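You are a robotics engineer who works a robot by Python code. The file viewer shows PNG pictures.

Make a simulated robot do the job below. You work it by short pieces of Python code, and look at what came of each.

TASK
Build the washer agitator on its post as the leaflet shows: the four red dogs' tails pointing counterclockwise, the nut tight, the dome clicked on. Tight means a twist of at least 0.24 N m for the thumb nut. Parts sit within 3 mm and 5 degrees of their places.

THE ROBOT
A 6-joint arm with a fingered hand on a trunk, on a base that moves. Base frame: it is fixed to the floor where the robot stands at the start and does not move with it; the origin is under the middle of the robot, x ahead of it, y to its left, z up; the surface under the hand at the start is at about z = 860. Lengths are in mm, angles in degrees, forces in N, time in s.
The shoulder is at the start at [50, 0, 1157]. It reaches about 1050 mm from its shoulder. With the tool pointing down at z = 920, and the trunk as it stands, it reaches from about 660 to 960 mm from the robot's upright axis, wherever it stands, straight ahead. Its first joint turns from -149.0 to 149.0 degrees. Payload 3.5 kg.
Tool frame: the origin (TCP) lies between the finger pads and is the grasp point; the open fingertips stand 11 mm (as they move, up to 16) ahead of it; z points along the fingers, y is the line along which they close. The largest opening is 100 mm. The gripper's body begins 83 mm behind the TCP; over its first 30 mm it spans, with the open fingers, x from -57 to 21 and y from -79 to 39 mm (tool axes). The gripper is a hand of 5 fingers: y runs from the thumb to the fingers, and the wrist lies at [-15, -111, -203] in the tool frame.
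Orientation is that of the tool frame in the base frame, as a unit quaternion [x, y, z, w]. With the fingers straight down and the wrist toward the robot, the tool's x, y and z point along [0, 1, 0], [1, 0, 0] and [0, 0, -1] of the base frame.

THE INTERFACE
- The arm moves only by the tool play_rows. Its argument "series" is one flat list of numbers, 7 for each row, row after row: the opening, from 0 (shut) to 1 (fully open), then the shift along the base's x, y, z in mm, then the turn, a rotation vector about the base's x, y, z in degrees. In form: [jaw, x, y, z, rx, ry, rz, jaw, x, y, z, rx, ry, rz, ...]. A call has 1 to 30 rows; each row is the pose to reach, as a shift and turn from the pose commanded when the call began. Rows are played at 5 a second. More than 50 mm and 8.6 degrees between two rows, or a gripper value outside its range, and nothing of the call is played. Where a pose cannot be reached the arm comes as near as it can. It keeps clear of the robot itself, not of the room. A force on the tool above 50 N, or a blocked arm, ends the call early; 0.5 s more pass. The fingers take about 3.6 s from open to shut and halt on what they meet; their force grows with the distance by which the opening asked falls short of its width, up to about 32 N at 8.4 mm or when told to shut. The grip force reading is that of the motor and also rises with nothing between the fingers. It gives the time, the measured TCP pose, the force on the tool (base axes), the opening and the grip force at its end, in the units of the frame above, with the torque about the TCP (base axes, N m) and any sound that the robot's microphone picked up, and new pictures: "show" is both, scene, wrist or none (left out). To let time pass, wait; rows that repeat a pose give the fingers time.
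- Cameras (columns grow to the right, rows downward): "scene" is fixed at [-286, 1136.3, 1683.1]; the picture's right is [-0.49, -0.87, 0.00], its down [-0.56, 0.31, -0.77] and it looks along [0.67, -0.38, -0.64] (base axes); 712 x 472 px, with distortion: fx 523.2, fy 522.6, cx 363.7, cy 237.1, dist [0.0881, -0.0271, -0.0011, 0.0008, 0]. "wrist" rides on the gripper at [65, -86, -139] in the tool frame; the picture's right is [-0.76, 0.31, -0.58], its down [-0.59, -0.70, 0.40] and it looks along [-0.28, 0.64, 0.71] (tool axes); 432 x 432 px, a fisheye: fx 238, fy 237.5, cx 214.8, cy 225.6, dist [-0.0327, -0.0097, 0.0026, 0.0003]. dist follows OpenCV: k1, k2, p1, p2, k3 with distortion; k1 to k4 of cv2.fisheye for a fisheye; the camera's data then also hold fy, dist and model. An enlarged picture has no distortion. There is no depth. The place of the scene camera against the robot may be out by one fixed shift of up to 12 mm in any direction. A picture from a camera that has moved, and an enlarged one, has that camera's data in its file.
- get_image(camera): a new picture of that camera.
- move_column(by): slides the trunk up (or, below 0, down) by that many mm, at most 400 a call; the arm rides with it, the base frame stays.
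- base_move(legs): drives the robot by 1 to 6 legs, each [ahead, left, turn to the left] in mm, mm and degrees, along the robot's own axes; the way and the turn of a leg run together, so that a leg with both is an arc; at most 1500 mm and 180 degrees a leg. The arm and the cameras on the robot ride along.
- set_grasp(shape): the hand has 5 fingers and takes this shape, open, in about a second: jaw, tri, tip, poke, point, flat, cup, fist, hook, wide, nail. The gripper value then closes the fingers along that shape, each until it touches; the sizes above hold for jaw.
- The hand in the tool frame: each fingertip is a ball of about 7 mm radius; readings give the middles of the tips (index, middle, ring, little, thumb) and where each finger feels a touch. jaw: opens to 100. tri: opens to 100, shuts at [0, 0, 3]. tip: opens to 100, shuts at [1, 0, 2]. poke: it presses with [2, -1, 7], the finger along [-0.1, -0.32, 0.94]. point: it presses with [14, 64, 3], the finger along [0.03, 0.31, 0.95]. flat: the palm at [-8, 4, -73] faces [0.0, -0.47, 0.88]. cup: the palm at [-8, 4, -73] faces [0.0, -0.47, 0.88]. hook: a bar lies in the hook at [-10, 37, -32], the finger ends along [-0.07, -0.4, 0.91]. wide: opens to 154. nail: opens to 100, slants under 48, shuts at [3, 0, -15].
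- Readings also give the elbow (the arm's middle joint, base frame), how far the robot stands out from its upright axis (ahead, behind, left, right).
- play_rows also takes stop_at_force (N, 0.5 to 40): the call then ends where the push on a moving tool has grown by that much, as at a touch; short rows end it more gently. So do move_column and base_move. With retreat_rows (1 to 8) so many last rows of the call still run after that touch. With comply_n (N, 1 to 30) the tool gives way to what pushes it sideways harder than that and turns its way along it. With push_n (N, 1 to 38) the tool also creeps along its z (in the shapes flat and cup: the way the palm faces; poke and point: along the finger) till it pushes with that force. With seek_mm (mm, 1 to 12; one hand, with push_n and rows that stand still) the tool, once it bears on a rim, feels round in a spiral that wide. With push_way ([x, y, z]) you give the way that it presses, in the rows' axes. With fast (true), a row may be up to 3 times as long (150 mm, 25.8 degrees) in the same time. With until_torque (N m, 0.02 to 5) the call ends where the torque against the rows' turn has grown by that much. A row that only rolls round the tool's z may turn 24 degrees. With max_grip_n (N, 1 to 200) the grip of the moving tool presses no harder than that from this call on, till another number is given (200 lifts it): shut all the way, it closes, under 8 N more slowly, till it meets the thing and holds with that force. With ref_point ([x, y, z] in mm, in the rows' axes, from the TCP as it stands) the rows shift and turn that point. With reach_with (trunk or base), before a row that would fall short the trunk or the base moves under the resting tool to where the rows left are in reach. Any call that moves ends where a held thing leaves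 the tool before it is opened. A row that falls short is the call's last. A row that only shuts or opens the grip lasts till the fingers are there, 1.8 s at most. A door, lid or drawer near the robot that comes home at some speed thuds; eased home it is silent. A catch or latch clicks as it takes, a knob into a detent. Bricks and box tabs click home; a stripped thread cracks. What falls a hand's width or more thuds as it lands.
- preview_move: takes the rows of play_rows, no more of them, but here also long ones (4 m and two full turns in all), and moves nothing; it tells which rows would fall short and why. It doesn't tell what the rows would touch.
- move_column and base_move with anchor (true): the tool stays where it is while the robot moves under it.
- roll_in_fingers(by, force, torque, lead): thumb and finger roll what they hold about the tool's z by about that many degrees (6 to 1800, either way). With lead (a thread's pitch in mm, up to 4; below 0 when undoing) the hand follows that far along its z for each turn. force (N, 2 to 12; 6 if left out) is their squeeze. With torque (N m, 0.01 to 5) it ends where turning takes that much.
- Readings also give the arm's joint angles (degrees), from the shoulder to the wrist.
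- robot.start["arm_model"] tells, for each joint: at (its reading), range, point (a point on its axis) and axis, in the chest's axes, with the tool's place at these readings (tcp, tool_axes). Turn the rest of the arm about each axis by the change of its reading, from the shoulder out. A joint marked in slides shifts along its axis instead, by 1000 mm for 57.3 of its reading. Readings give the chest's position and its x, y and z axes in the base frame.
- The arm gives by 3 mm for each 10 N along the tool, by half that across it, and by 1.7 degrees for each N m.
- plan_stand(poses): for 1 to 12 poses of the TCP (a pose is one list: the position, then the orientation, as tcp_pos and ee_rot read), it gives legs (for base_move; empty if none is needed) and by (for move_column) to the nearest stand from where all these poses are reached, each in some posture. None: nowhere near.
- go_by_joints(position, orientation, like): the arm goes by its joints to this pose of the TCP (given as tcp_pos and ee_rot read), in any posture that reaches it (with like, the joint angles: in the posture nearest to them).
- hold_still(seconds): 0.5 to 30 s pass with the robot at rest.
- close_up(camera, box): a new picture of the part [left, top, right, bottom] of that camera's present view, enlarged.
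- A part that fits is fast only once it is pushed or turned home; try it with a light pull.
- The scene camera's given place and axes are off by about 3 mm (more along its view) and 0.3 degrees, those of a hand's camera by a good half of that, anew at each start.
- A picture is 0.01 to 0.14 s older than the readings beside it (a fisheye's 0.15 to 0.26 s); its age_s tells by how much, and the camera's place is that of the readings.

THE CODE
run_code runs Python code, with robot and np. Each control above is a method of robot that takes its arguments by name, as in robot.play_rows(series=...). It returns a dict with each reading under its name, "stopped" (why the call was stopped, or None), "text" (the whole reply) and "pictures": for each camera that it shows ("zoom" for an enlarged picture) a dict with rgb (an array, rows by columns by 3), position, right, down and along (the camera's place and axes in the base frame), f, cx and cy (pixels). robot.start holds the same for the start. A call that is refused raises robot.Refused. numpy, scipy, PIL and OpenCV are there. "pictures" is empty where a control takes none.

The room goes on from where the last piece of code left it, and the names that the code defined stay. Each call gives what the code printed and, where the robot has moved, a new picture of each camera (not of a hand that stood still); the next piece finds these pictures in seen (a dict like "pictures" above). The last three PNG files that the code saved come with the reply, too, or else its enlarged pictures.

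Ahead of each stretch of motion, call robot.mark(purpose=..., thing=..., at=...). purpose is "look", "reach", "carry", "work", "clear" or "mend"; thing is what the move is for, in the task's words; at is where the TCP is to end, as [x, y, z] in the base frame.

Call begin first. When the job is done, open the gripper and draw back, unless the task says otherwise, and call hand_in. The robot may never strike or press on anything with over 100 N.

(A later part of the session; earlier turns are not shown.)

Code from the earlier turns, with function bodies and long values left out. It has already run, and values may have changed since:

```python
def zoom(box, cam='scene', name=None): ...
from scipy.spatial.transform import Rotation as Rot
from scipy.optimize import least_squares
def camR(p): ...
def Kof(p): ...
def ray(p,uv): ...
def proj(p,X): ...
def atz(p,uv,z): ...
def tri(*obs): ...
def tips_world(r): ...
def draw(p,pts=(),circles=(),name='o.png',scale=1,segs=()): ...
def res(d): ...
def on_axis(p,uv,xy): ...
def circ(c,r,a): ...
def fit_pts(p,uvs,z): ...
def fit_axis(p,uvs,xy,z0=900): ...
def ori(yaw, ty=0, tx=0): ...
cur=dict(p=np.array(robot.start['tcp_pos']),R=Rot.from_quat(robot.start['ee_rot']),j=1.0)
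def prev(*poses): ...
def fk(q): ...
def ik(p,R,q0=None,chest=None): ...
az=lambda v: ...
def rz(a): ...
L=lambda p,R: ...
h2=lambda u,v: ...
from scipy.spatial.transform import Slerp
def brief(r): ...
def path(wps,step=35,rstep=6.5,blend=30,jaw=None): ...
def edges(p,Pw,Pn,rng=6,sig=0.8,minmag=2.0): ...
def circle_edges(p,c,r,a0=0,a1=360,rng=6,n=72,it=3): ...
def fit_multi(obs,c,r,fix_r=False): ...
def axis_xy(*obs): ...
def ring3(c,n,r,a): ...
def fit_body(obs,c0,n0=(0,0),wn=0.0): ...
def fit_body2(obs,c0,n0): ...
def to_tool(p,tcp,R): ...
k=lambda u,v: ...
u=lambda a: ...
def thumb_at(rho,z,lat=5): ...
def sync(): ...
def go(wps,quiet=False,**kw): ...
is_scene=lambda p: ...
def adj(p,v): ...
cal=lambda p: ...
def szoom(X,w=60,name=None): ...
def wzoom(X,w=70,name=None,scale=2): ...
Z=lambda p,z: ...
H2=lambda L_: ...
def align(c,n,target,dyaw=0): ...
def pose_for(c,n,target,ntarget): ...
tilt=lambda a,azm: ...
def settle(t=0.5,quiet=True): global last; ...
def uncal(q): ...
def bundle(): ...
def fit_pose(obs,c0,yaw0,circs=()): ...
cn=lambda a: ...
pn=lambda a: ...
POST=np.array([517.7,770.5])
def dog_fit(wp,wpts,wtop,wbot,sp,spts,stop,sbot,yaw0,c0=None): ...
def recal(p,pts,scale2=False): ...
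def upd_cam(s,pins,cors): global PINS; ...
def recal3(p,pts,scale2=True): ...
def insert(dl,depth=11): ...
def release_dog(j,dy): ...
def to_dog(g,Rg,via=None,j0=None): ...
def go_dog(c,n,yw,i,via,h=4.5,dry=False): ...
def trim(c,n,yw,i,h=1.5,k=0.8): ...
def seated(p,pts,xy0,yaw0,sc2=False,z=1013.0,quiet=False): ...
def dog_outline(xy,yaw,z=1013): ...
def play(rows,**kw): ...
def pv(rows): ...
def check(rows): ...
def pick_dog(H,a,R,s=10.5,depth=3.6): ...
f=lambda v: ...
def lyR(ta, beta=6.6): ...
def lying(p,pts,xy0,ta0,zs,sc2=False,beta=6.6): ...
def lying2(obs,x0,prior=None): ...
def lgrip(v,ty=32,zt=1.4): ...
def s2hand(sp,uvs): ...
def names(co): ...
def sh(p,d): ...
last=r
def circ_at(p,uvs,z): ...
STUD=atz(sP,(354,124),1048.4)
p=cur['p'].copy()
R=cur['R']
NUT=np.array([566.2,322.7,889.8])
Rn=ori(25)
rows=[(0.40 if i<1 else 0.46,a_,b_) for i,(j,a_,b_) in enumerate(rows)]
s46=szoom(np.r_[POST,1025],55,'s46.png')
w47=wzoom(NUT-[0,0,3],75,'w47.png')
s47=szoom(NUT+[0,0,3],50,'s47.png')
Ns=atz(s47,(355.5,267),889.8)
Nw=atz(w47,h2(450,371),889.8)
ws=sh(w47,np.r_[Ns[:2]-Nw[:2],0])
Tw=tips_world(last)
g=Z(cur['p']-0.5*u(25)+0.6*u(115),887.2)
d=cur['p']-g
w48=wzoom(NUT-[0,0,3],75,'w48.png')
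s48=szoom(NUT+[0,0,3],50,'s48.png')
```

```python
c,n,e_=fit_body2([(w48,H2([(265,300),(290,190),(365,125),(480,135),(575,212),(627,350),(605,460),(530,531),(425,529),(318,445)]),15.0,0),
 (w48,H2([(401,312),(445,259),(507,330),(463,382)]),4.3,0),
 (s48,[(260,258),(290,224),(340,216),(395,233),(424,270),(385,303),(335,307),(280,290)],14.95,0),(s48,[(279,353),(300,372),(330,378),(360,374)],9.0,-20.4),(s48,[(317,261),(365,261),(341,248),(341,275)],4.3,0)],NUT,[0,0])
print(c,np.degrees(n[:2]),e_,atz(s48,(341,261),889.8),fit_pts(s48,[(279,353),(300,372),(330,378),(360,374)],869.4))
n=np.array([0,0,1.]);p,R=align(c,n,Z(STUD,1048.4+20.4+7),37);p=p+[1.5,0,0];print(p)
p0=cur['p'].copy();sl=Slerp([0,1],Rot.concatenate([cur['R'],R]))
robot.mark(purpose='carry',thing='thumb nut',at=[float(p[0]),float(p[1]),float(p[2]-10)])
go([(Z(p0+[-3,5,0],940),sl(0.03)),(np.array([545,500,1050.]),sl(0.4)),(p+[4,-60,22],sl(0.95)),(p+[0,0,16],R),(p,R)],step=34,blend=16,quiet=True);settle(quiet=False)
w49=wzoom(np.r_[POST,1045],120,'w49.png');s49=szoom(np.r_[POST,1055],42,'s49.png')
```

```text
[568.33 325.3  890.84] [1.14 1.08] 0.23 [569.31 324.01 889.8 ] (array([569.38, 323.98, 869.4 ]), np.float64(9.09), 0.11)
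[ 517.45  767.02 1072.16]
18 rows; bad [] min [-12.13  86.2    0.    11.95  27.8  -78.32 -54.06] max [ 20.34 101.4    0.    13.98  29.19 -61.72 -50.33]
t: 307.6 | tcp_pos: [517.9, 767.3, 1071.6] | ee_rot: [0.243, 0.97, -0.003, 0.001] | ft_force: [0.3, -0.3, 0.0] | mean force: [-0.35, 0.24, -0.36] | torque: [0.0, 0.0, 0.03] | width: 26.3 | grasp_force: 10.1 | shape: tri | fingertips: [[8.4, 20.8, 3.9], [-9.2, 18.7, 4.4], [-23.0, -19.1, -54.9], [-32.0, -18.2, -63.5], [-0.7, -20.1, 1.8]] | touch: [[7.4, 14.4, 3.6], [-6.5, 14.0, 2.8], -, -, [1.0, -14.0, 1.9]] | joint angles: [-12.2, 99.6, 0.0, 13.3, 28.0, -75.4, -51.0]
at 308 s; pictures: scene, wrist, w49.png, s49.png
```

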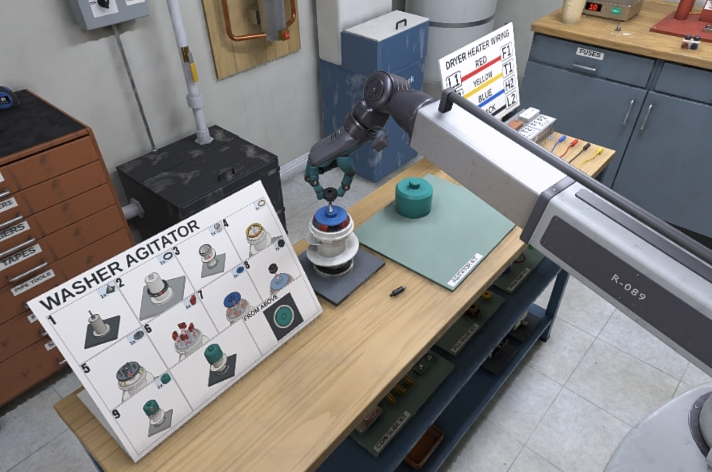

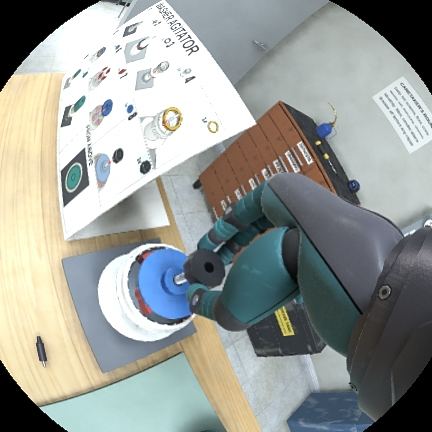

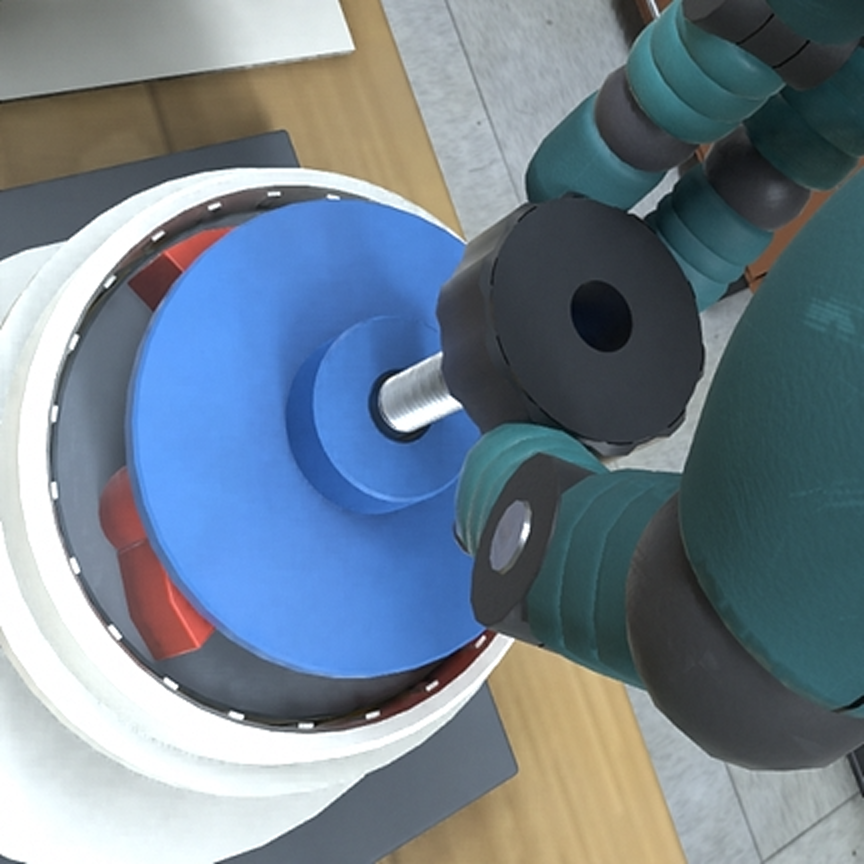

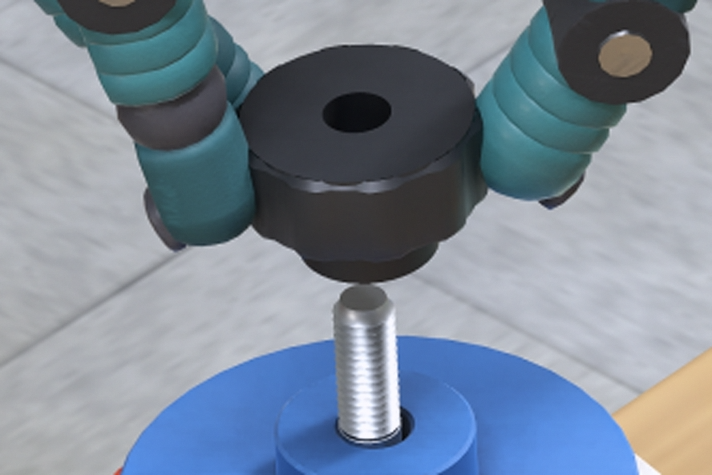

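```python
HUB=fit_pts(s46,[(284,237),(300,208),(444,232),(425,203),(365,283),(310,270),(420,268)],1027.7);print(HUB,atz(s49,(364,297),1048.4))
DISC=np.r_[HUB[0][:2],1017.6]
def wcal(w,disc,hub,stud):
    def f(v_):
        q=adj(w,np.r_[v_,0,0,0]);o=[]
        o+=[np.linalg.norm(atz(q,uv,1017.6)[:2]-DISC[:2])-33.85 for uv in H2(disc)]
        o+=[np.linalg.norm(atz(q,uv,1027.5)[:2]-DISC[:2])-12.85 for uv in H2(hub)]
        for uv in (H2(stud) if stud else []):
            o_,d_=ray(q,uv);m=np.cross(d_,[0,0,1]);m/=np.linalg.norm(m);o.append(2*(STUD-o_)@m)
        return np.r_[o,v_[2]*0.15]
    s_=least_squares(f,[0,0,0]);print('wcal',s_.x,np.std(s_.fun).round(2));return adj(w,np.r_[s_.x,0,0,0])
w49c=wcal(w49,[(330,199),(240,224),(165,300),(134,420),(160,540),(240,636),(360,678),(450,655),(420,214)],[(313,405),(340,340),(392,316),(335,468),(405,503),(450,488)],[(400,403),(445,384)])
c,n,e_=fit_body2([(w49c,H2([(495,290),(515,230),(570,198),(640,222),(688,285),(701,350),(680,418),(625,444),(560,420),(510,360)]),15.0,0),
 (w49c,H2([(571,308),(595,280),(632,325),(608,352)]),4.3,0),
 (s49,[(241,115),(280,64),(355,44),(440,62),(473,110),(440,162),(360,183),(280,167)],15.0,0),(s49,[(303,258),(325,275),(370,283),(412,273),(437,250)],9.05,-20.4),(s49,[(323,113),(392,111),(357,92),(358,132)],4.35,0)],Z(STUD,1075),[0,0])
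print(c,np.degrees(n[:2]),e_,'bottom',c-20.4*n,'stud',STUD);print(tri((s49,(357.5,112)),(w49c,h2(601.5,316))))
```

```text
(array([ 517.95,  769.51, 1027.7 ]), np.float64(12.91), 0.14) [ 517.65  770.44 1048.4 ]
wcal [-0.25  1.76  2.01] 0.38
[ 518.81  769.47 1075.86] [0.84 2.72] 0.34 bottom [ 518.51  768.51 1055.48] stud [ 517.64  770.53 1048.4 ]
(array([ 518.51,  769.49, 1075.97]), [0.21, 0.21])
at 308 s; pictures: none, as the robot has not moved
```

```python
n2=np.r_[n[:2]*0.9,1];n2/=np.linalg.norm(n2)
p,R=align(c-20.4*n,n2,Z(STUD,1050.2),0);p0=cur['p'].copy();sl=Slerp([0,1],Rot.concatenate([cur['R'],R]))
r=play([(0,p0+(p-p0)*[.8,.8,.4],sl(.7)),(0,p,R)],quiet=True);settle(quiet=False)
w50=wzoom(np.r_[POST,1045],120,'w50.png');s50=szoom(np.r_[POST,1055],42,'s50.png')
```

```text
t: 309.0 | tcp_pos: [516.1, 768.9, 1065.5] | ee_rot: [0.243, 0.97, 0.02, 0.001] | ft_force: [0.2, -1.1, 0.7] | mean force: [-0.23, 0.33, 0.07] | torque: [0.02, 0.0, 0.02] | width: 26.8 | grasp_force: 9.9 | shape: tri | fingertips: [[8.8, 19.3, 3.3], [-8.2, 18.5, 2.9], [-23.0, -19.1, -54.9], [-32.0, -18.2, -63.5], [-0.2, -20.7, 3.5]] | touch: [[7.4, 13.8, 2.7], [-7.6, 13.4, 3.4], -, -, [1.3, -14.7, 2.4]] | joint angles: [-11.6, 98.8, 0.0, 12.9, 30.8, -73.8, -52.2]
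at 309 s; pictures: scene, wrist, w50.png, s50.png
```

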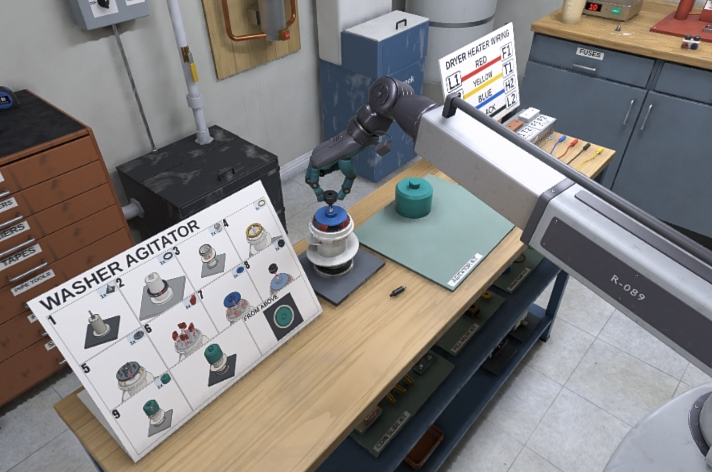

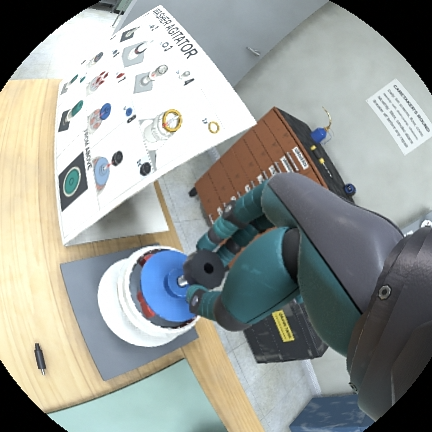

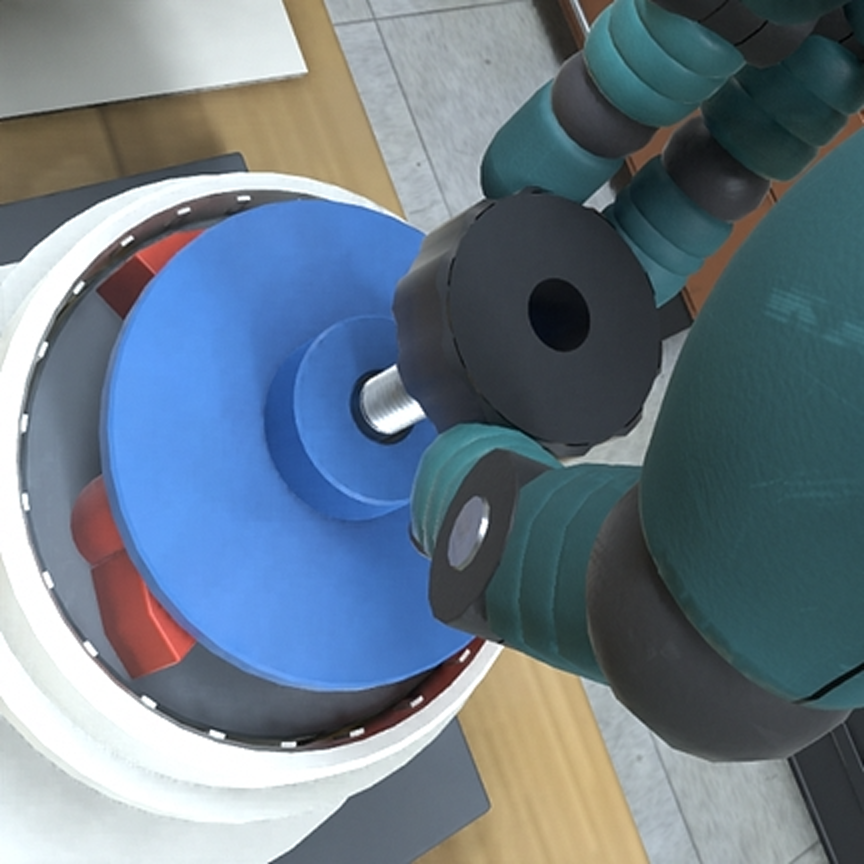

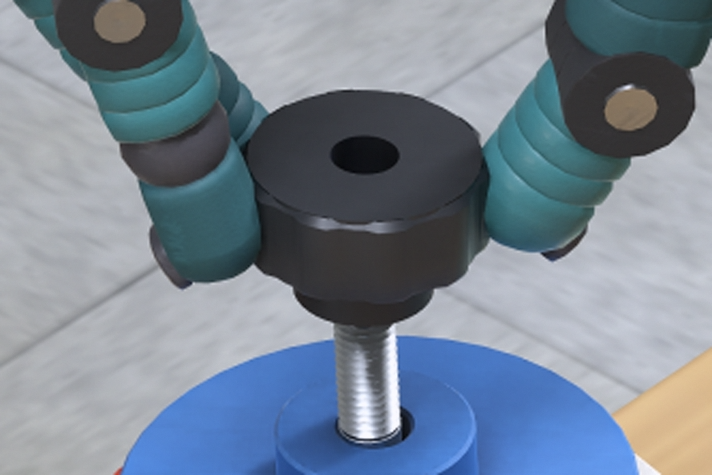

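```python
w50c=wcal(w50,[(305,200),(215,225),(138,305),(108,425),(135,548),(220,650),(340,690),(430,668),(400,217)],[(294,405),(320,340),(370,316),(316,470),(385,505),(410,503)],[(385,405),(410,394)])
c,n,e_=fit_body2([(w50c,H2([(450,290),(470,228),(528,193),(598,216),(645,280),(660,345),(638,417),(582,444),(518,421),(467,360)]),15.0,0),
 (w50c,H2([(528,308),(552,278),(590,323),(566,352)]),4.3,0),
 (s50,[(247,153),(285,105),(365,89),(448,110),(481,158),(448,205),(365,222),(285,203)],15.0,0),(s50,[(295,293),(320,316),(362,325),(405,317),(432,294)],9.05,-20.4),(s50,[(330,155),(399,155),(365,135),(365,175)],4.35,0)],Z(STUD,1070),[0,0])
print(c,np.degrees(n[:2]),e_,'bottom',c-20.4*n,'stud',STUD);print(tri((s50,(364.5,155)),(w50c,h2(559,315))))
print([proj(s50,Z(STUD,z_))[0] for z_ in (1048.4,1049.5,1069.9)])
```

```text
wcal [0.04 0.69 2.79] 0.5
[ 517.38  769.47 1070.25] [ 0.22 -1.98] 0.35 bottom [ 517.31  770.17 1049.86] stud [ 517.64  770.53 1048.4 ]
(array([ 517.21,  769.41, 1070.12]), [0.24, 0.24])
[array([363.35, 297.24]), array([362.99, 290.23]), array([356.33, 158.67])]
at 309 s; pictures: none, as the robot has not moved
```

```python
Rv=ori(az(cur['R'].apply([0,1,0])));nz=-cur['R'].apply([0,0,1]);print(np.degrees(nz[:2]))
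p,R=align(c-20.4*n,nz,Z(STUD,1049.3),0)
r=play([(0,p+[0,0,0.5],Rv)]+[(0,p-[0,0,d_],Rv) for d_ in (0.5,1.5,2.5,3.5,4.5,5.5,6.5,8,9.5,11,12.5,14)],stop_at_force=3);print(p[2]-cur['p'][2]);settle(quiet=False)
w51=wzoom(np.r_[POST,1045],120,'w51.png');s51=szoom(np.r_[POST,1055],42,'s51.png')
```

```text
[-0.76 -2.45]
t: 312.0 | tcp_pos: [517.2, 769.9, 1051.2] | ee_rot: [0.243, 0.97, -0.001, 0.001] | ft_force: [0.0, -0.4, 0.6] | torque: [-0.01, 0.01, 0.0] | width: 27.2 | grasp_force: 9.9 | shape: tri | fingertips: [[9.2, 19.9, 2.9], [-8.2, 18.5, 2.9], [-23.0, -19.1, -54.9], [-32.0, -18.2, -63.5], [-0.2, -20.7, 3.5]] | touch: [[8.5, 15.2, 3.0], [-6.7, 13.4, 3.2], -, -, [1.9, -15.5, 3.0]] | joint angles: [-12.2, 97.9, 0.0, 13.1, 28.5, -73.8, -51.7] | joints allow a turn about the tool's z of: [150.0, -20.0]
err [ 0.29  0.5  -1.1 ] [-0.14 -0.08 -0.12]
14.0
t: 312.5 | tcp_pos: [517.2, 769.9, 1051.2] | ee_rot: [0.243, 0.97, -0.001, 0.001] | ft_force: [-0.4, 0.4, -0.4] | mean force: [-0.01, -0.61, 0.14] | torque: [-0.01, 0.01, 0.0] | width: 27.2 | grasp_force: 9.9 | shape: tri | fingertips: [[9.2, 19.9, 2.9], [-8.2, 18.5, 2.9], [-23.0, -19.1, -54.9], [-32.0, -18.2, -63.5], [-0.2, -20.7, 3.5]] | touch: [[8.6, 15.2, 2.5], [-7.9, 12.1, 2.2], -, -, [2.7, -15.2, 3.3]] | joint angles: [-12.2, 97.9, 0.0, 13.1, 28.5, -73.8, -51.7]
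at 313 s; pictures: scene, wrist, w51.png, s51.png
```

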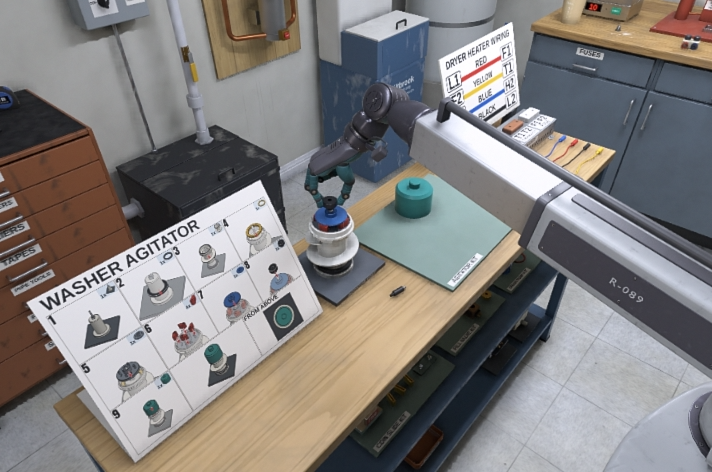

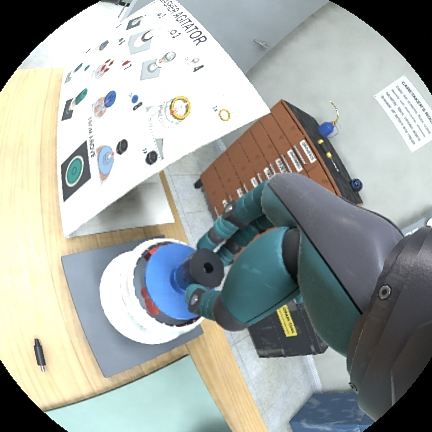

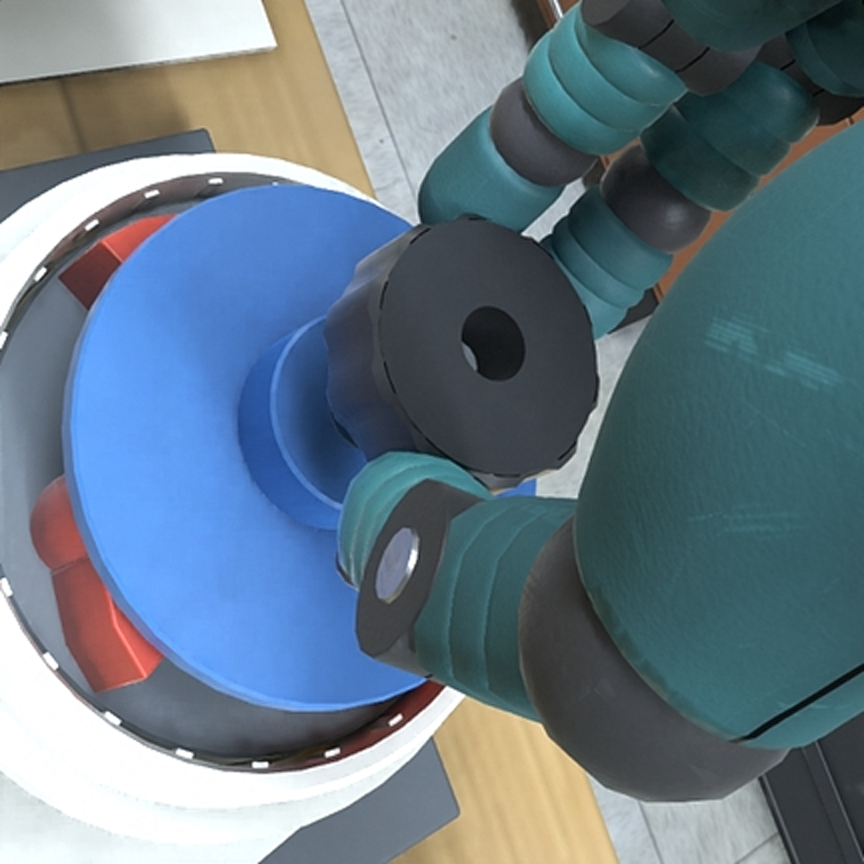

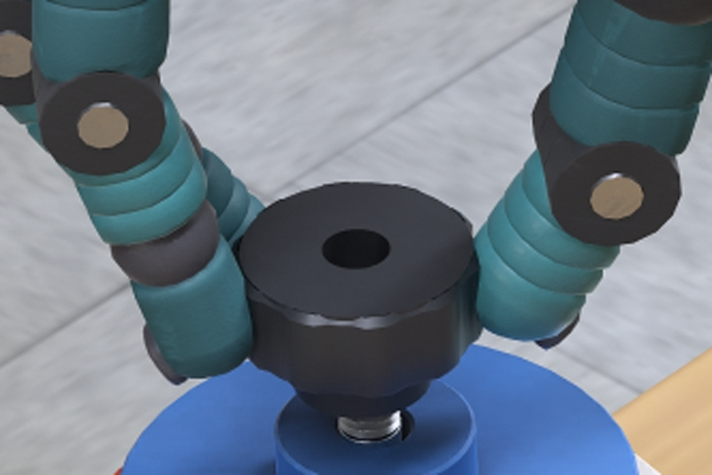

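```python
print(on_axis(s51,(356,248),STUD[:2]))
p=cur['p']+[0,-0.3,0]
r=play([(0,p-[0,0,d_],Rv) for d_ in (1,2,3,4,5,6,7,8)],stop_at_force=3);print(p[2]-cur['p'][2])
s52=szoom(np.r_[POST,1045],42,'s52.png')
```

```text
[ 517.9   771.09 1056.14]
t: 314.1 | tcp_pos: [516.6, 769.8, 1049.0] | ee_rot: [0.243, 0.97, -0.001, 0.001] | ft_force: [-1.3, -2.8, 1.5] | torque: [-0.02, -0.01, -0.01] | width: 27.3 | grasp_force: 10.1 | shape: tri | fingertips: [[8.9, 18.9, 3.2], [-8.4, 17.0, 4.2], [-23.0, -19.1, -54.9], [-32.0, -18.2, -63.5], [-0.2, -20.7, 3.5]] | touch: [[8.1, 14.1, 2.7], [-6.1, 12.8, 3.1], -, -, [3.0, -15.8, 3.0]] | joint angles: [-12.3, 97.7, 0.0, 13.1, 28.5, -73.6, -51.8] | joints allow a turn about the tool's z of: [150.0, -20.0] | stopped in row 5: the force on the tool changed by as much as was asked; the commanded pose now lies on the row's line, as far along as the tool got
err [-0.31  0.7   0.  ] [-0.14 -0.08 -0.12]
3.300572867429537
at 314 s; pictures: scene, wrist, s52.png
```

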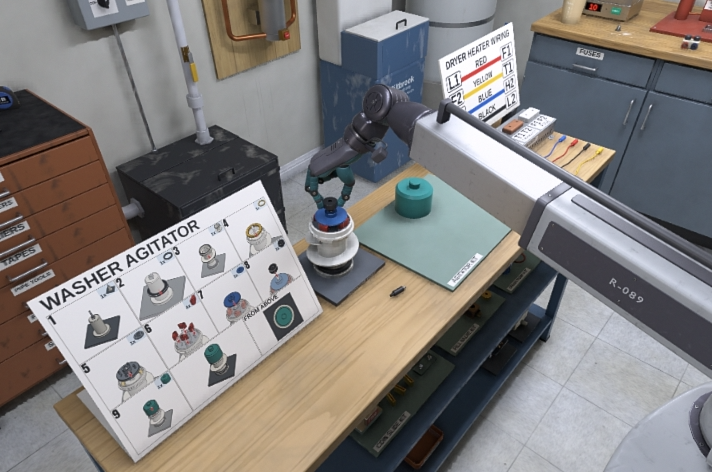

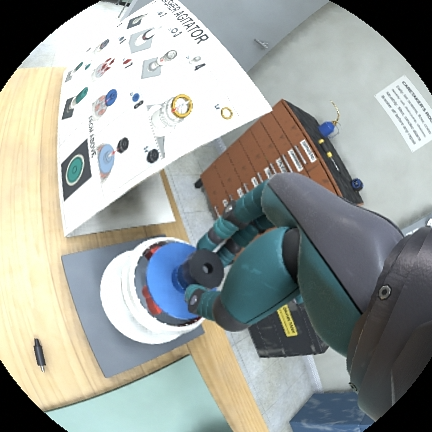

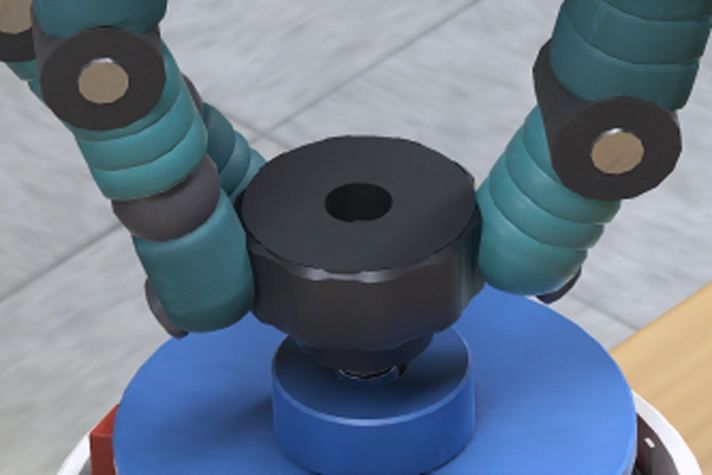

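```python
print(on_axis(s52,(358.5,202),STUD[:2]))
AX=np.array([514.8,769.9]);y_0=az(cur['R'].apply([0,1,0]));off=cur['p'][:2]-AX-1.0*u(y_0)[:2];z_0=cur['p'][2]
robot.mark(purpose='work',thing='thumb nut',at=[float(AX[0]),float(AX[1]),1044.0])
angs=[0,7,20,36,52,68,84,100,116,130,138]
rows=[(0,np.r_[AX+rz(-a_).apply(np.r_[off,0])[:2],z_0],ori(y_0-a_)) for a_ in angs];assert check(rows)
r=play(rows,push_n=3,until_torque=0.15);settle(quiet=False)
s53=szoom(np.r_[POST,1045],42,'s53.png');w53=wzoom(np.r_[POST,1045],120,'w53.png')
```

```text
[ 517.64  770.54 1053.36]
11 rows; bad [] min [ -27.93   97.05    0.     10.34  -37.39 -104.02  -51.87] max [-12.23  98.28   0.    16.88  28.5  -61.68  97.01]
t: 316.7 | tcp_pos: [513.4, 771.6, 1047.6] | ee_rot: [0.992, 0.122, 0.005, 0.0] | ft_force: [-0.1, -1.4, 3.6] | torque: [-0.02, 0.01, 0.04] | width: 26.1 | grasp_force: 9.9 | shape: tri | fingertips: [[8.8, 20.4, 4.1], [-9.2, 18.4, 3.2], [-23.0, -19.1, -54.9], [-32.0, -18.2, -63.5], [1.4, -19.8, 2.8]] | touch: [[7.4, 16.5, 4.1], [-6.9, 14.4, 2.7], -, -, [2.9, -13.8, 3.1]] | joint angles: [-27.9, 97.0, 0.0, 16.8, -37.0, -103.5, 97.2] | joints allow a turn about the tool's z of: [20.0, -160.0]
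err [0.95 1.55 0.  ] [ 0.07 -0.57  0.03]
t: 317.2 | tcp_pos: [513.4, 771.6, 1047.6] | ee_rot: [0.992, 0.123, 0.003, 0.0] | ft_force: [0.9, -2.4, 2.7] | mean force: [0.0, -1.97, 2.49] | torque: [-0.03, -0.01, 0.05] | width: 26.1 | grasp_force: 10.0 | shape: tri | fingertips: [[8.8, 20.4, 4.1], [-9.2, 18.4, 3.2], [-23.0, -19.1, -54.9], [-32.0, -18.2, -63.5], [1.4, -19.8, 2.8]] | touch: [[8.0, 16.2, 4.2], [-6.8, 13.8, 2.5], -, -, [1.3, -14.0, 2.9]] | joint angles: [-27.9, 97.0, 0.0, 16.9, -37.0, -103.6, 97.1]
at 317 s; pictures: scene, wrist, s53.png, w53.png
```

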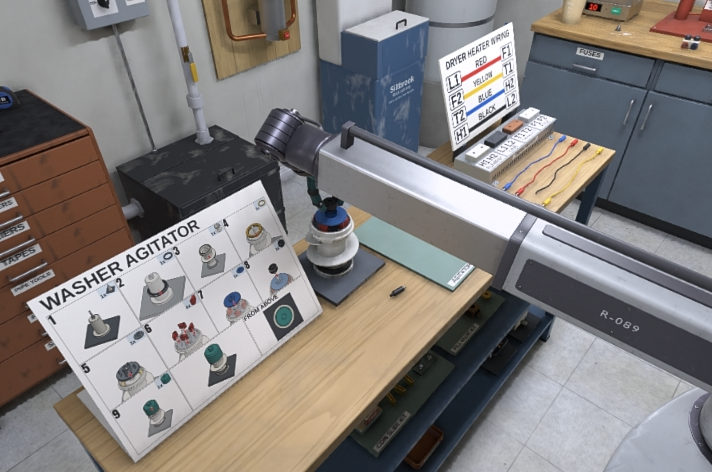

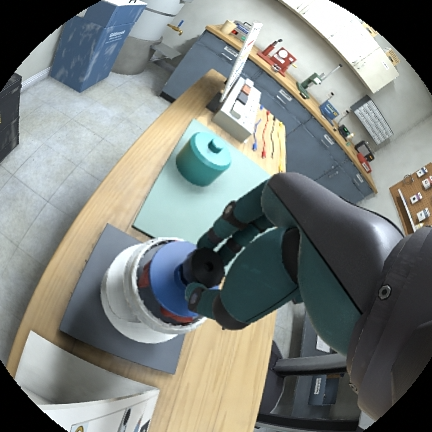

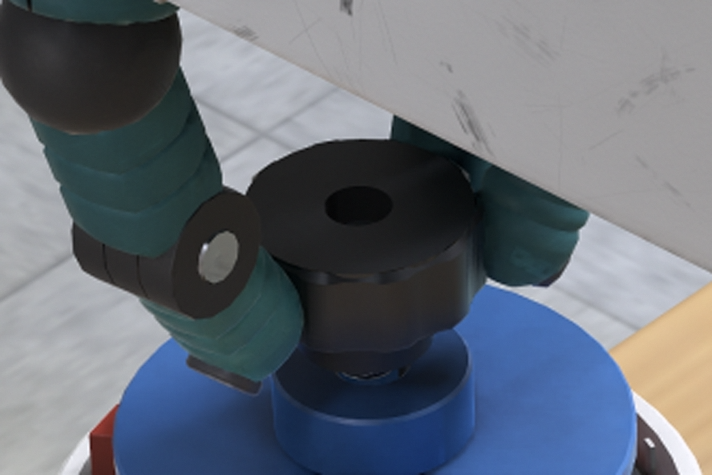

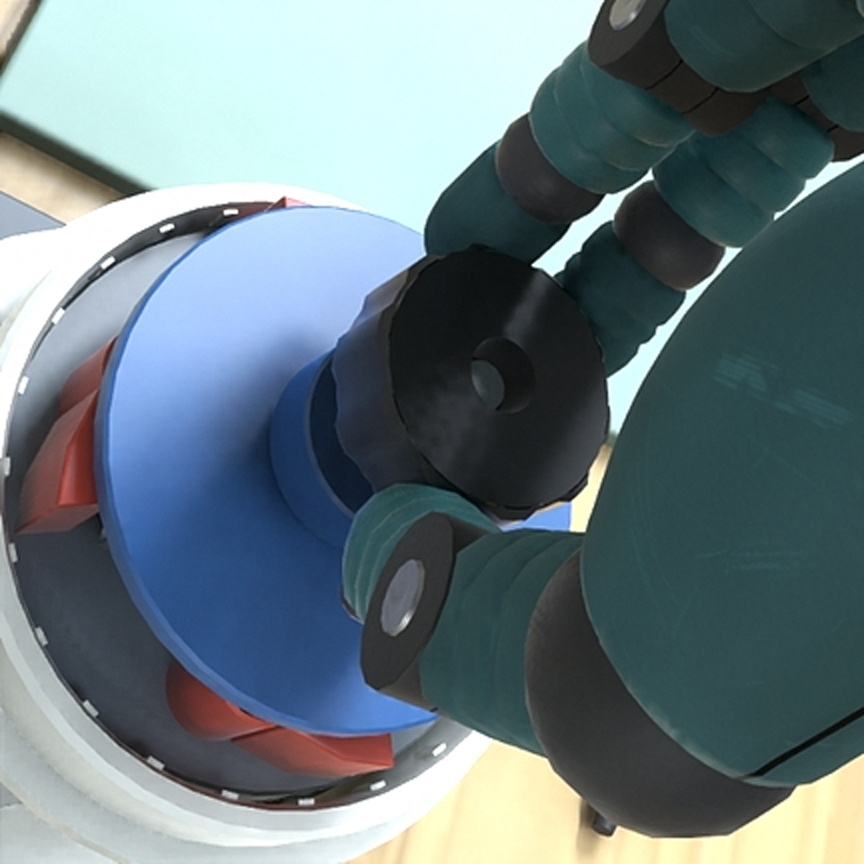

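```python
print(on_axis(s53,(359,205.3),STUD[:2]))
p=cur['p'].copy();y_1=az(cur['R'].apply([0,1,0]));pe=np.r_[AX-0.6*u(40+90)[:2],1048.6]
r=play([(0.43,p+[0,0,0.8],cur['R'])],max_grip_n=200,quiet=True)
fr=[0.04,0.2,0.38,0.56,0.74,0.9,1]
rows=[(0.43+0.25*f_,p+[0,0,0.8]+(pe-p-[0,0,0.8])*f_,ori(y_1+(40-y_1)*f_)) for f_ in fr];assert check(rows)
r=play(rows,quiet=True)
r=robot.set_grasp(shape='tip');last=r;cur['j']=1.0;t_0=r['t']
r=robot.roll_in_fingers(by=1500,lead=1.25,force=7,torque=0.14);last=r;print(r['text']);print(r['t']-t_0)
s54=szoom(np.r_[POST,1045],42,'s54.png');w54=wzoom(np.r_[POST,1045],120,'w54.png')
```

```text
[ 517.63  770.5  1052.84]
7 rows; bad [] min [ -27.91   97.11    0.     10.35  -37.28 -101.28  -27.68] max [-14.82  98.25   0.    16.34  16.39 -61.8   93.22]
t: 390.6
tcp_pos: [516.3, 770.5, 1043.9]
ee_rot: [0.984, 0.178, 0.014, 0.003]
ft_force: [-0.9, 0.0, 0.7]
mean force: [-0.17, -0.08, 0.08]
torque: [0.01, 0.0, -0.02]
width: 30.0
grasp_force: 0.2
shape: tip
fingertips: [[0.0, 24.6, 3.8], [-8.8, -11.4, -32.0], [-23.1, -17.0, -40.6], [-33.0, -15.7, -49.2], [0.0, -24.8, 3.0]]
joint angles: [-28.0, 96.8, 0.0, 16.0, -37.9, -98.9, 92.6]
elbow: [373.5, 821.3, 1237.0]
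trunk travel left (down, up): [-652.0, 58.0]
robot x, y, heading: [-258.1, 510.3, -0.0]
stands out: [815.0, 343.0, 418.0, 310.0]
chest position: [-257.8, 515.8, 1156.5]
chest axes: [[1.0, 0.0017, 0.0004], [-0.0017, 1.0, -0.0014], [-0.0004, 0.0014, 1.0]]
fingers rolled: 770.0
strokes: 9
68.80000000000001
at 391 s; pictures: scene, wrist, s54.png, w54.png
```

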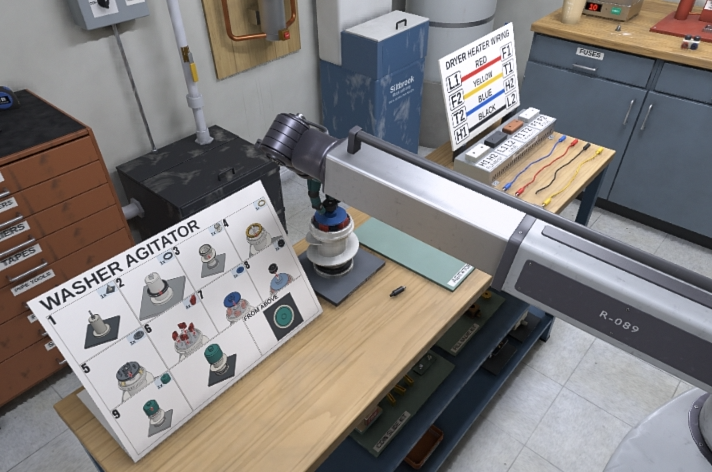

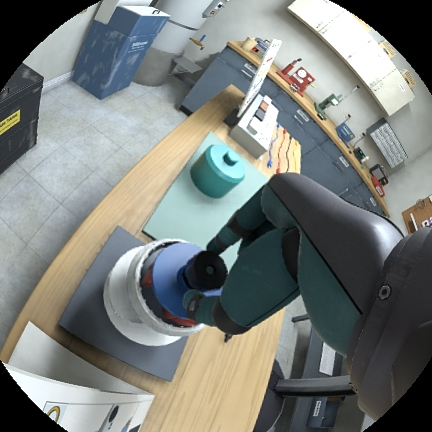

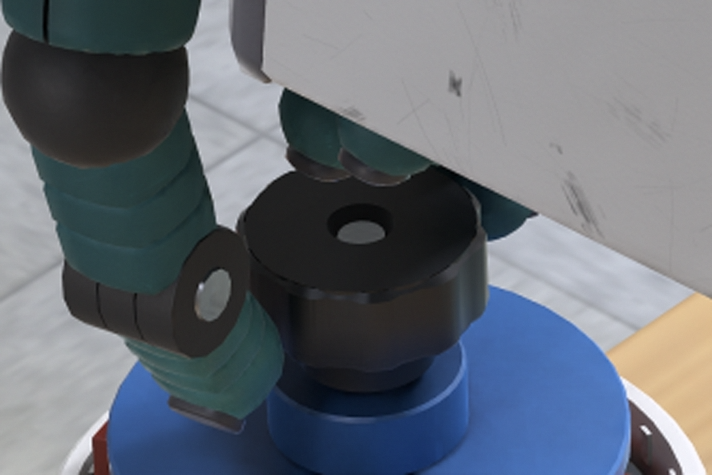

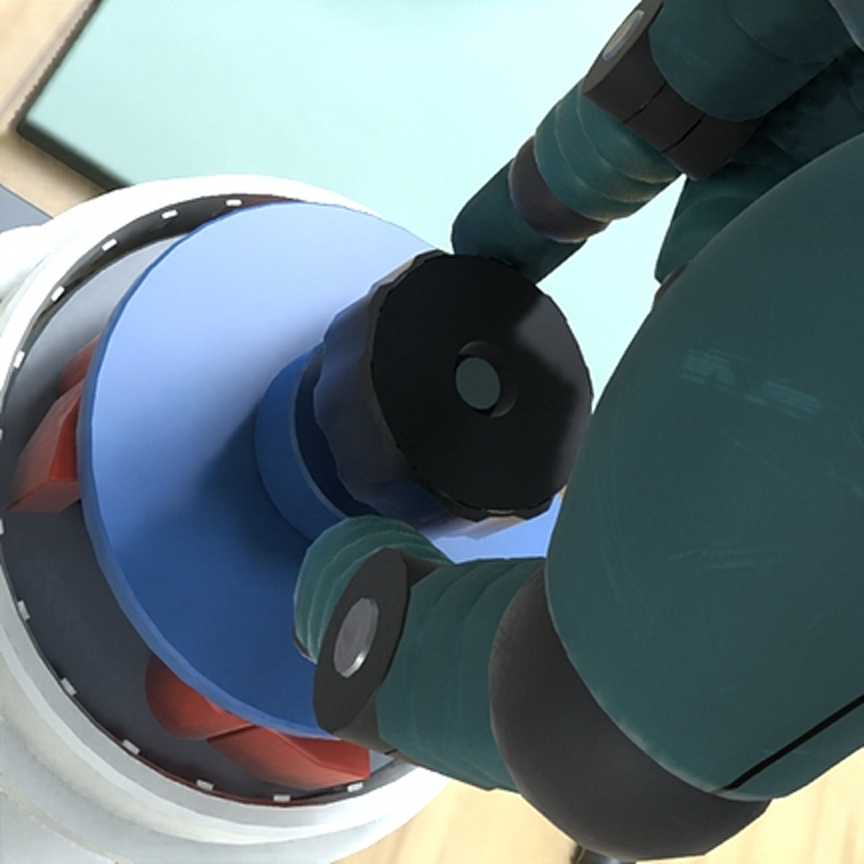

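```python
print(on_axis(s54,(360,223),STUD[:2]))
cur.update(p=np.array(last['tcp_pos'])-[0.6,1.0,0],R=Rot.from_quat(last['ee_rot']),j=0.38)
p=cur['p'].copy();R=cur['R'];R62=ori(62);pe=np.r_[AX-0.8*u(62+90)[:2],1072.0]
sl=Slerp([0,1],Rot.concatenate([R,R62]))
rows=[(0.45,p,R)]+[(0.45+0.2*f_,p+(pe-p)*min(1,1.6*f_),sl(f_)) for f_ in (0.06,0.125,0.19,0.255,0.32,0.385,0.45,0.515,0.58,0.64,0.8,0.93,1)];assert check(rows)
r=play(rows,max_grip_n=200,quiet=True)
r=robot.set_grasp(shape='tri');last=r;cur['j']=1.0
r=play([(0.44,Z(pe,z_),R62) for z_ in (1066,1058,1051,1047,1046)]);settle()
s55=szoom(np.r_[POST,1045],42,'s55.png');w55=wzoom(np.r_[POST,1045],120,'w55.png')
```

```text
[ 517.62  770.49 1050.07]
14 rows; bad [] min [-28.01  96.75   0.    10.38 -37.97 -98.73 -50.89] max [-12.29 100.21   0.    15.88  28.26 -62.6   92.82]
t: 396.9 | tcp_pos: [515.4, 771.5, 1048.2] | ee_rot: [0.242, 0.97, 0.0, 0.002] | ft_force: [-0.8, 0.8, 0.2] | torque: [-0.01, 0.01, 0.0] | width: 40.1 | grasp_force: 0.0 | shape: tri | fingertips: [[7.7, 24.5, 3.7], [-9.2, 24.3, 3.3], [-22.7, -16.9, -42.6], [-32.8, -16.6, -50.2], [1.0, -24.3, 1.4]] | joint angles: [-12.4, 97.6, 0.0, 13.0, 28.4, -73.4, -51.9] | joints allow a turn about the tool's z of: [160.0, -20.0]
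err [-0.11  1.98  2.2 ] [-0.06 -0.22 -0.02]
at 397 s; pictures: scene, wrist, s55.png, w55.png
```

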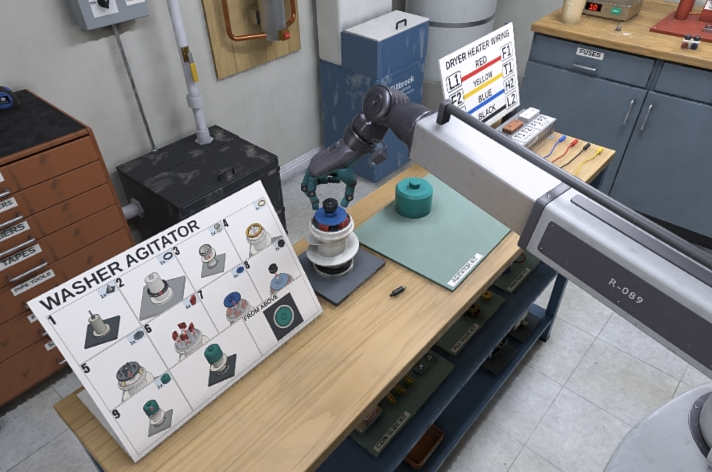

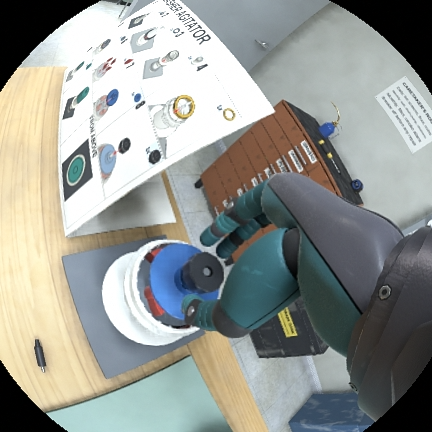

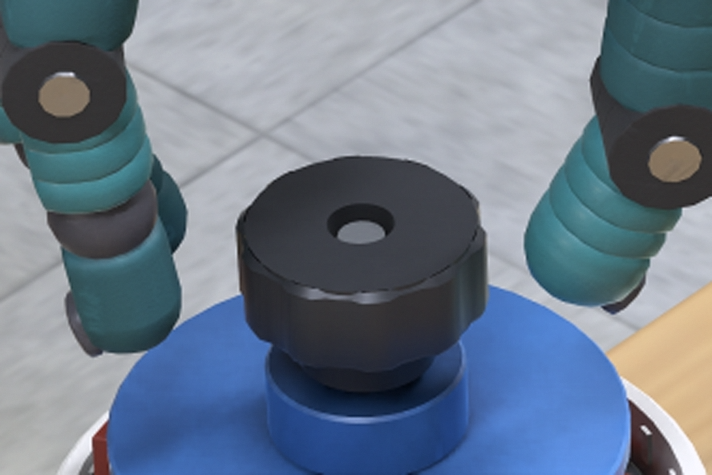

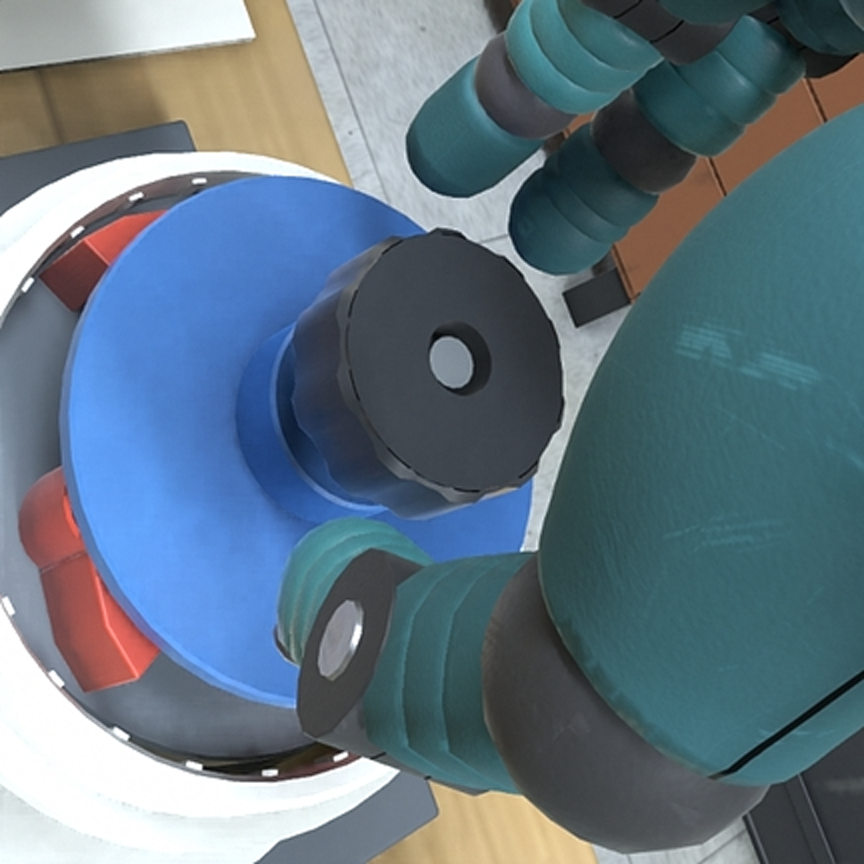

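```python
AX=AX-1.5*u(62)[:2];zN=1046.0;turned=0
def npose(yaw,z): return np.r_[AX-0.8*u(yaw+90)[:2],z],ori(yaw)
def stroke(grip=12,tq=0.12):
    global zN,turned
    play([(0,*npose(62,zN))],quiet=True,max_grip_n=grip) if np.linalg.norm(npose(62,zN)[0]-cur['p'])>0.3 else None
    r0=play([(0,cur['p'].copy(),cur['R'])],quiet=True,max_grip_n=grip)
    r=play([(0,*npose(62-a_,zN-a_/360*1.25)) for a_ in (9,27,46,65,84,103,121,134)],until_torque=tq,quiet=True)
    a_=62-az(Rot.from_quat(r['ee_rot']).apply([0,1,0]));turned+=a_;zN-=a_/360*1.25
    print('t',r['t'],'grip',r0['grasp_force'],r0['ft_force'],'turn',round(a_),'F',r['ft_force'],'T',r['torque'],r['stopped'],[l for l in r['text'].split('\n') if 'sound' in l])
    return r
def back():
    y_=az(cur['R'].apply([0,1,0]))
    play([(0.39,cur['p'].copy(),cur['R'])],quiet=True,max_grip_n=200)
    k_=int(np.ceil((62-y_)/22))+1;fr=np.cumsum(np.r_[0.5,np.ones(k_-2),0.5])/(k_-1)
    play([(0.39,*npose(y_+(62-y_)*f_,zN)) for f_ in fr],quiet=True)
r=stroke()
if not r['stopped']:
    back();r=stroke()
s56=szoom(np.r_[POST,1045],42,'s56.png');brief(last)
```

```text
t 401.1 grip 11.8 [0.2, 2.0, 0.0] turn 134 F [3.6, -1.4, 0.8] T [-0.02, -0.04, 0.03] None []
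t 408.4 grip 12.0 [1.1, 1.0, 0.8] turn 134 F [1.7, 2.0, 0.9] T [0.02, 0.0, 0.02] None []
t: 408.4 | tcp_pos: [513.9, 769.6, 1046.8] | ee_rot: [0.988, 0.154, 0.003, 0.001] | ft_force: [1.7, 2.0, 0.9] | torque: [0.02, 0.0, 0.02] | width: 22.5 | grasp_force: 12.0 | shape: tri | fingertips: [[10.1, 18.6, 5.4], [-9.0, 18.3, 4.4], [-23.1, -20.1, -53.9], [-32.2, -17.0, -61.9], [1.1, -20.8, 3.0]] | touch: [[7.9, 13.8, 4.0], [-7.1, 12.9, 3.9], -, -, [-0.3, -16.1, 3.2]] | joint angles: [-27.8, 97.0, 0.0, 16.5, -37.3, -101.5, 94.0] | joints allow a turn about the tool's z of: [20.0, -150.0]
at 408 s; pictures: scene, wrist, s56.png
```

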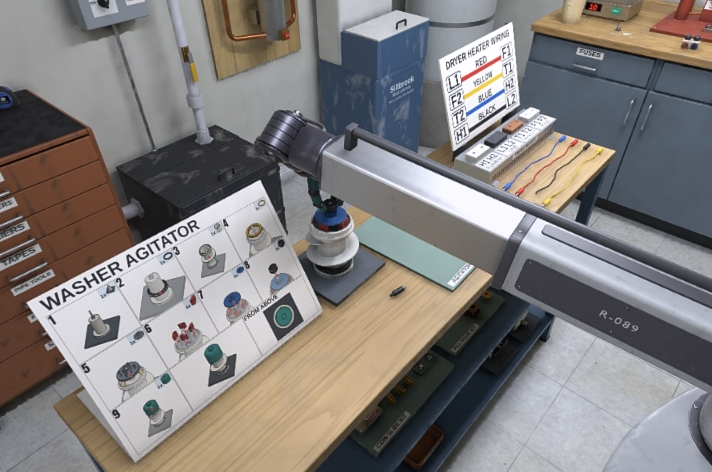

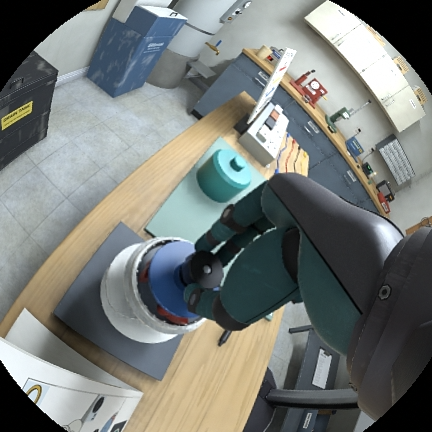

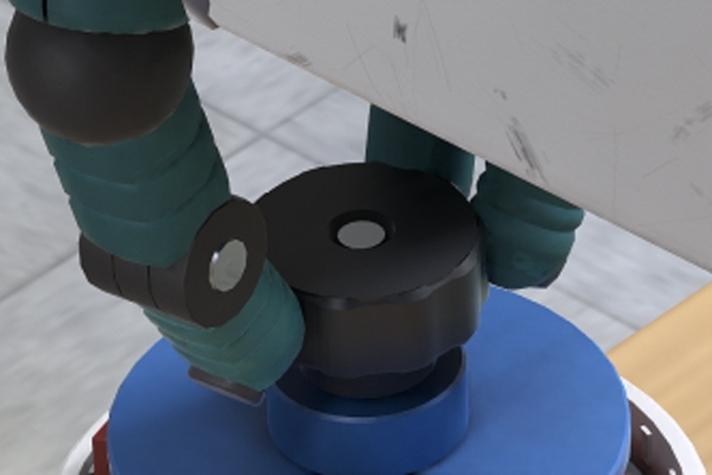

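```python
print(on_axis(s56,(361,229),STUD[:2]))
AX=AX+[0.6,0.4];zN-=0.8
back();r=stroke()
if not r['stopped']:
    back();r=stroke(grip=16)
settle()
s57=szoom(np.r_[POST,1045],42,'s57.png');brief(last);print(turned)
```

```text
[ 517.58  770.41 1049.12]
t 415.7 grip 12.0 [-0.6, 0.3, -0.4] turn 134 F [-0.9, 0.1, -0.3] T [-0.02, -0.02, 0.04] None []
t 423.1 grip 11.5 [1.2, -0.1, -0.5] turn 134 F [0.9, 1.3, 0.8] T [0.01, 0.01, 0.07] None []
t: 423.6 | tcp_pos: [514.2, 771.2, 1043.5] | ee_rot: [0.988, 0.158, -0.003, 0.002] | ft_force: [0.6, 1.7, 0.0] | mean force: [0.91, 1.72, 0.12] | torque: [0.05, -0.03, 0.02] | width: 23.4 | grasp_force: 15.9 | shape: tri | fingertips: [[8.2, 20.2, 3.8], [-8.6, 18.1, 3.9], [-22.9, -19.9, -53.4], [-32.8, -16.9, -63.2], [0.1, -19.7, 3.0]] | touch: [[7.8, 15.3, 3.7], [-5.8, 13.6, 3.9], -, -, [-0.1, -14.8, 3.6]] | joint angles: [-27.8, 96.8, 0.0, 16.5, -37.3, -101.5, 93.6]
536.5591374217875
at 424 s; pictures: scene, wrist, s57.png
```

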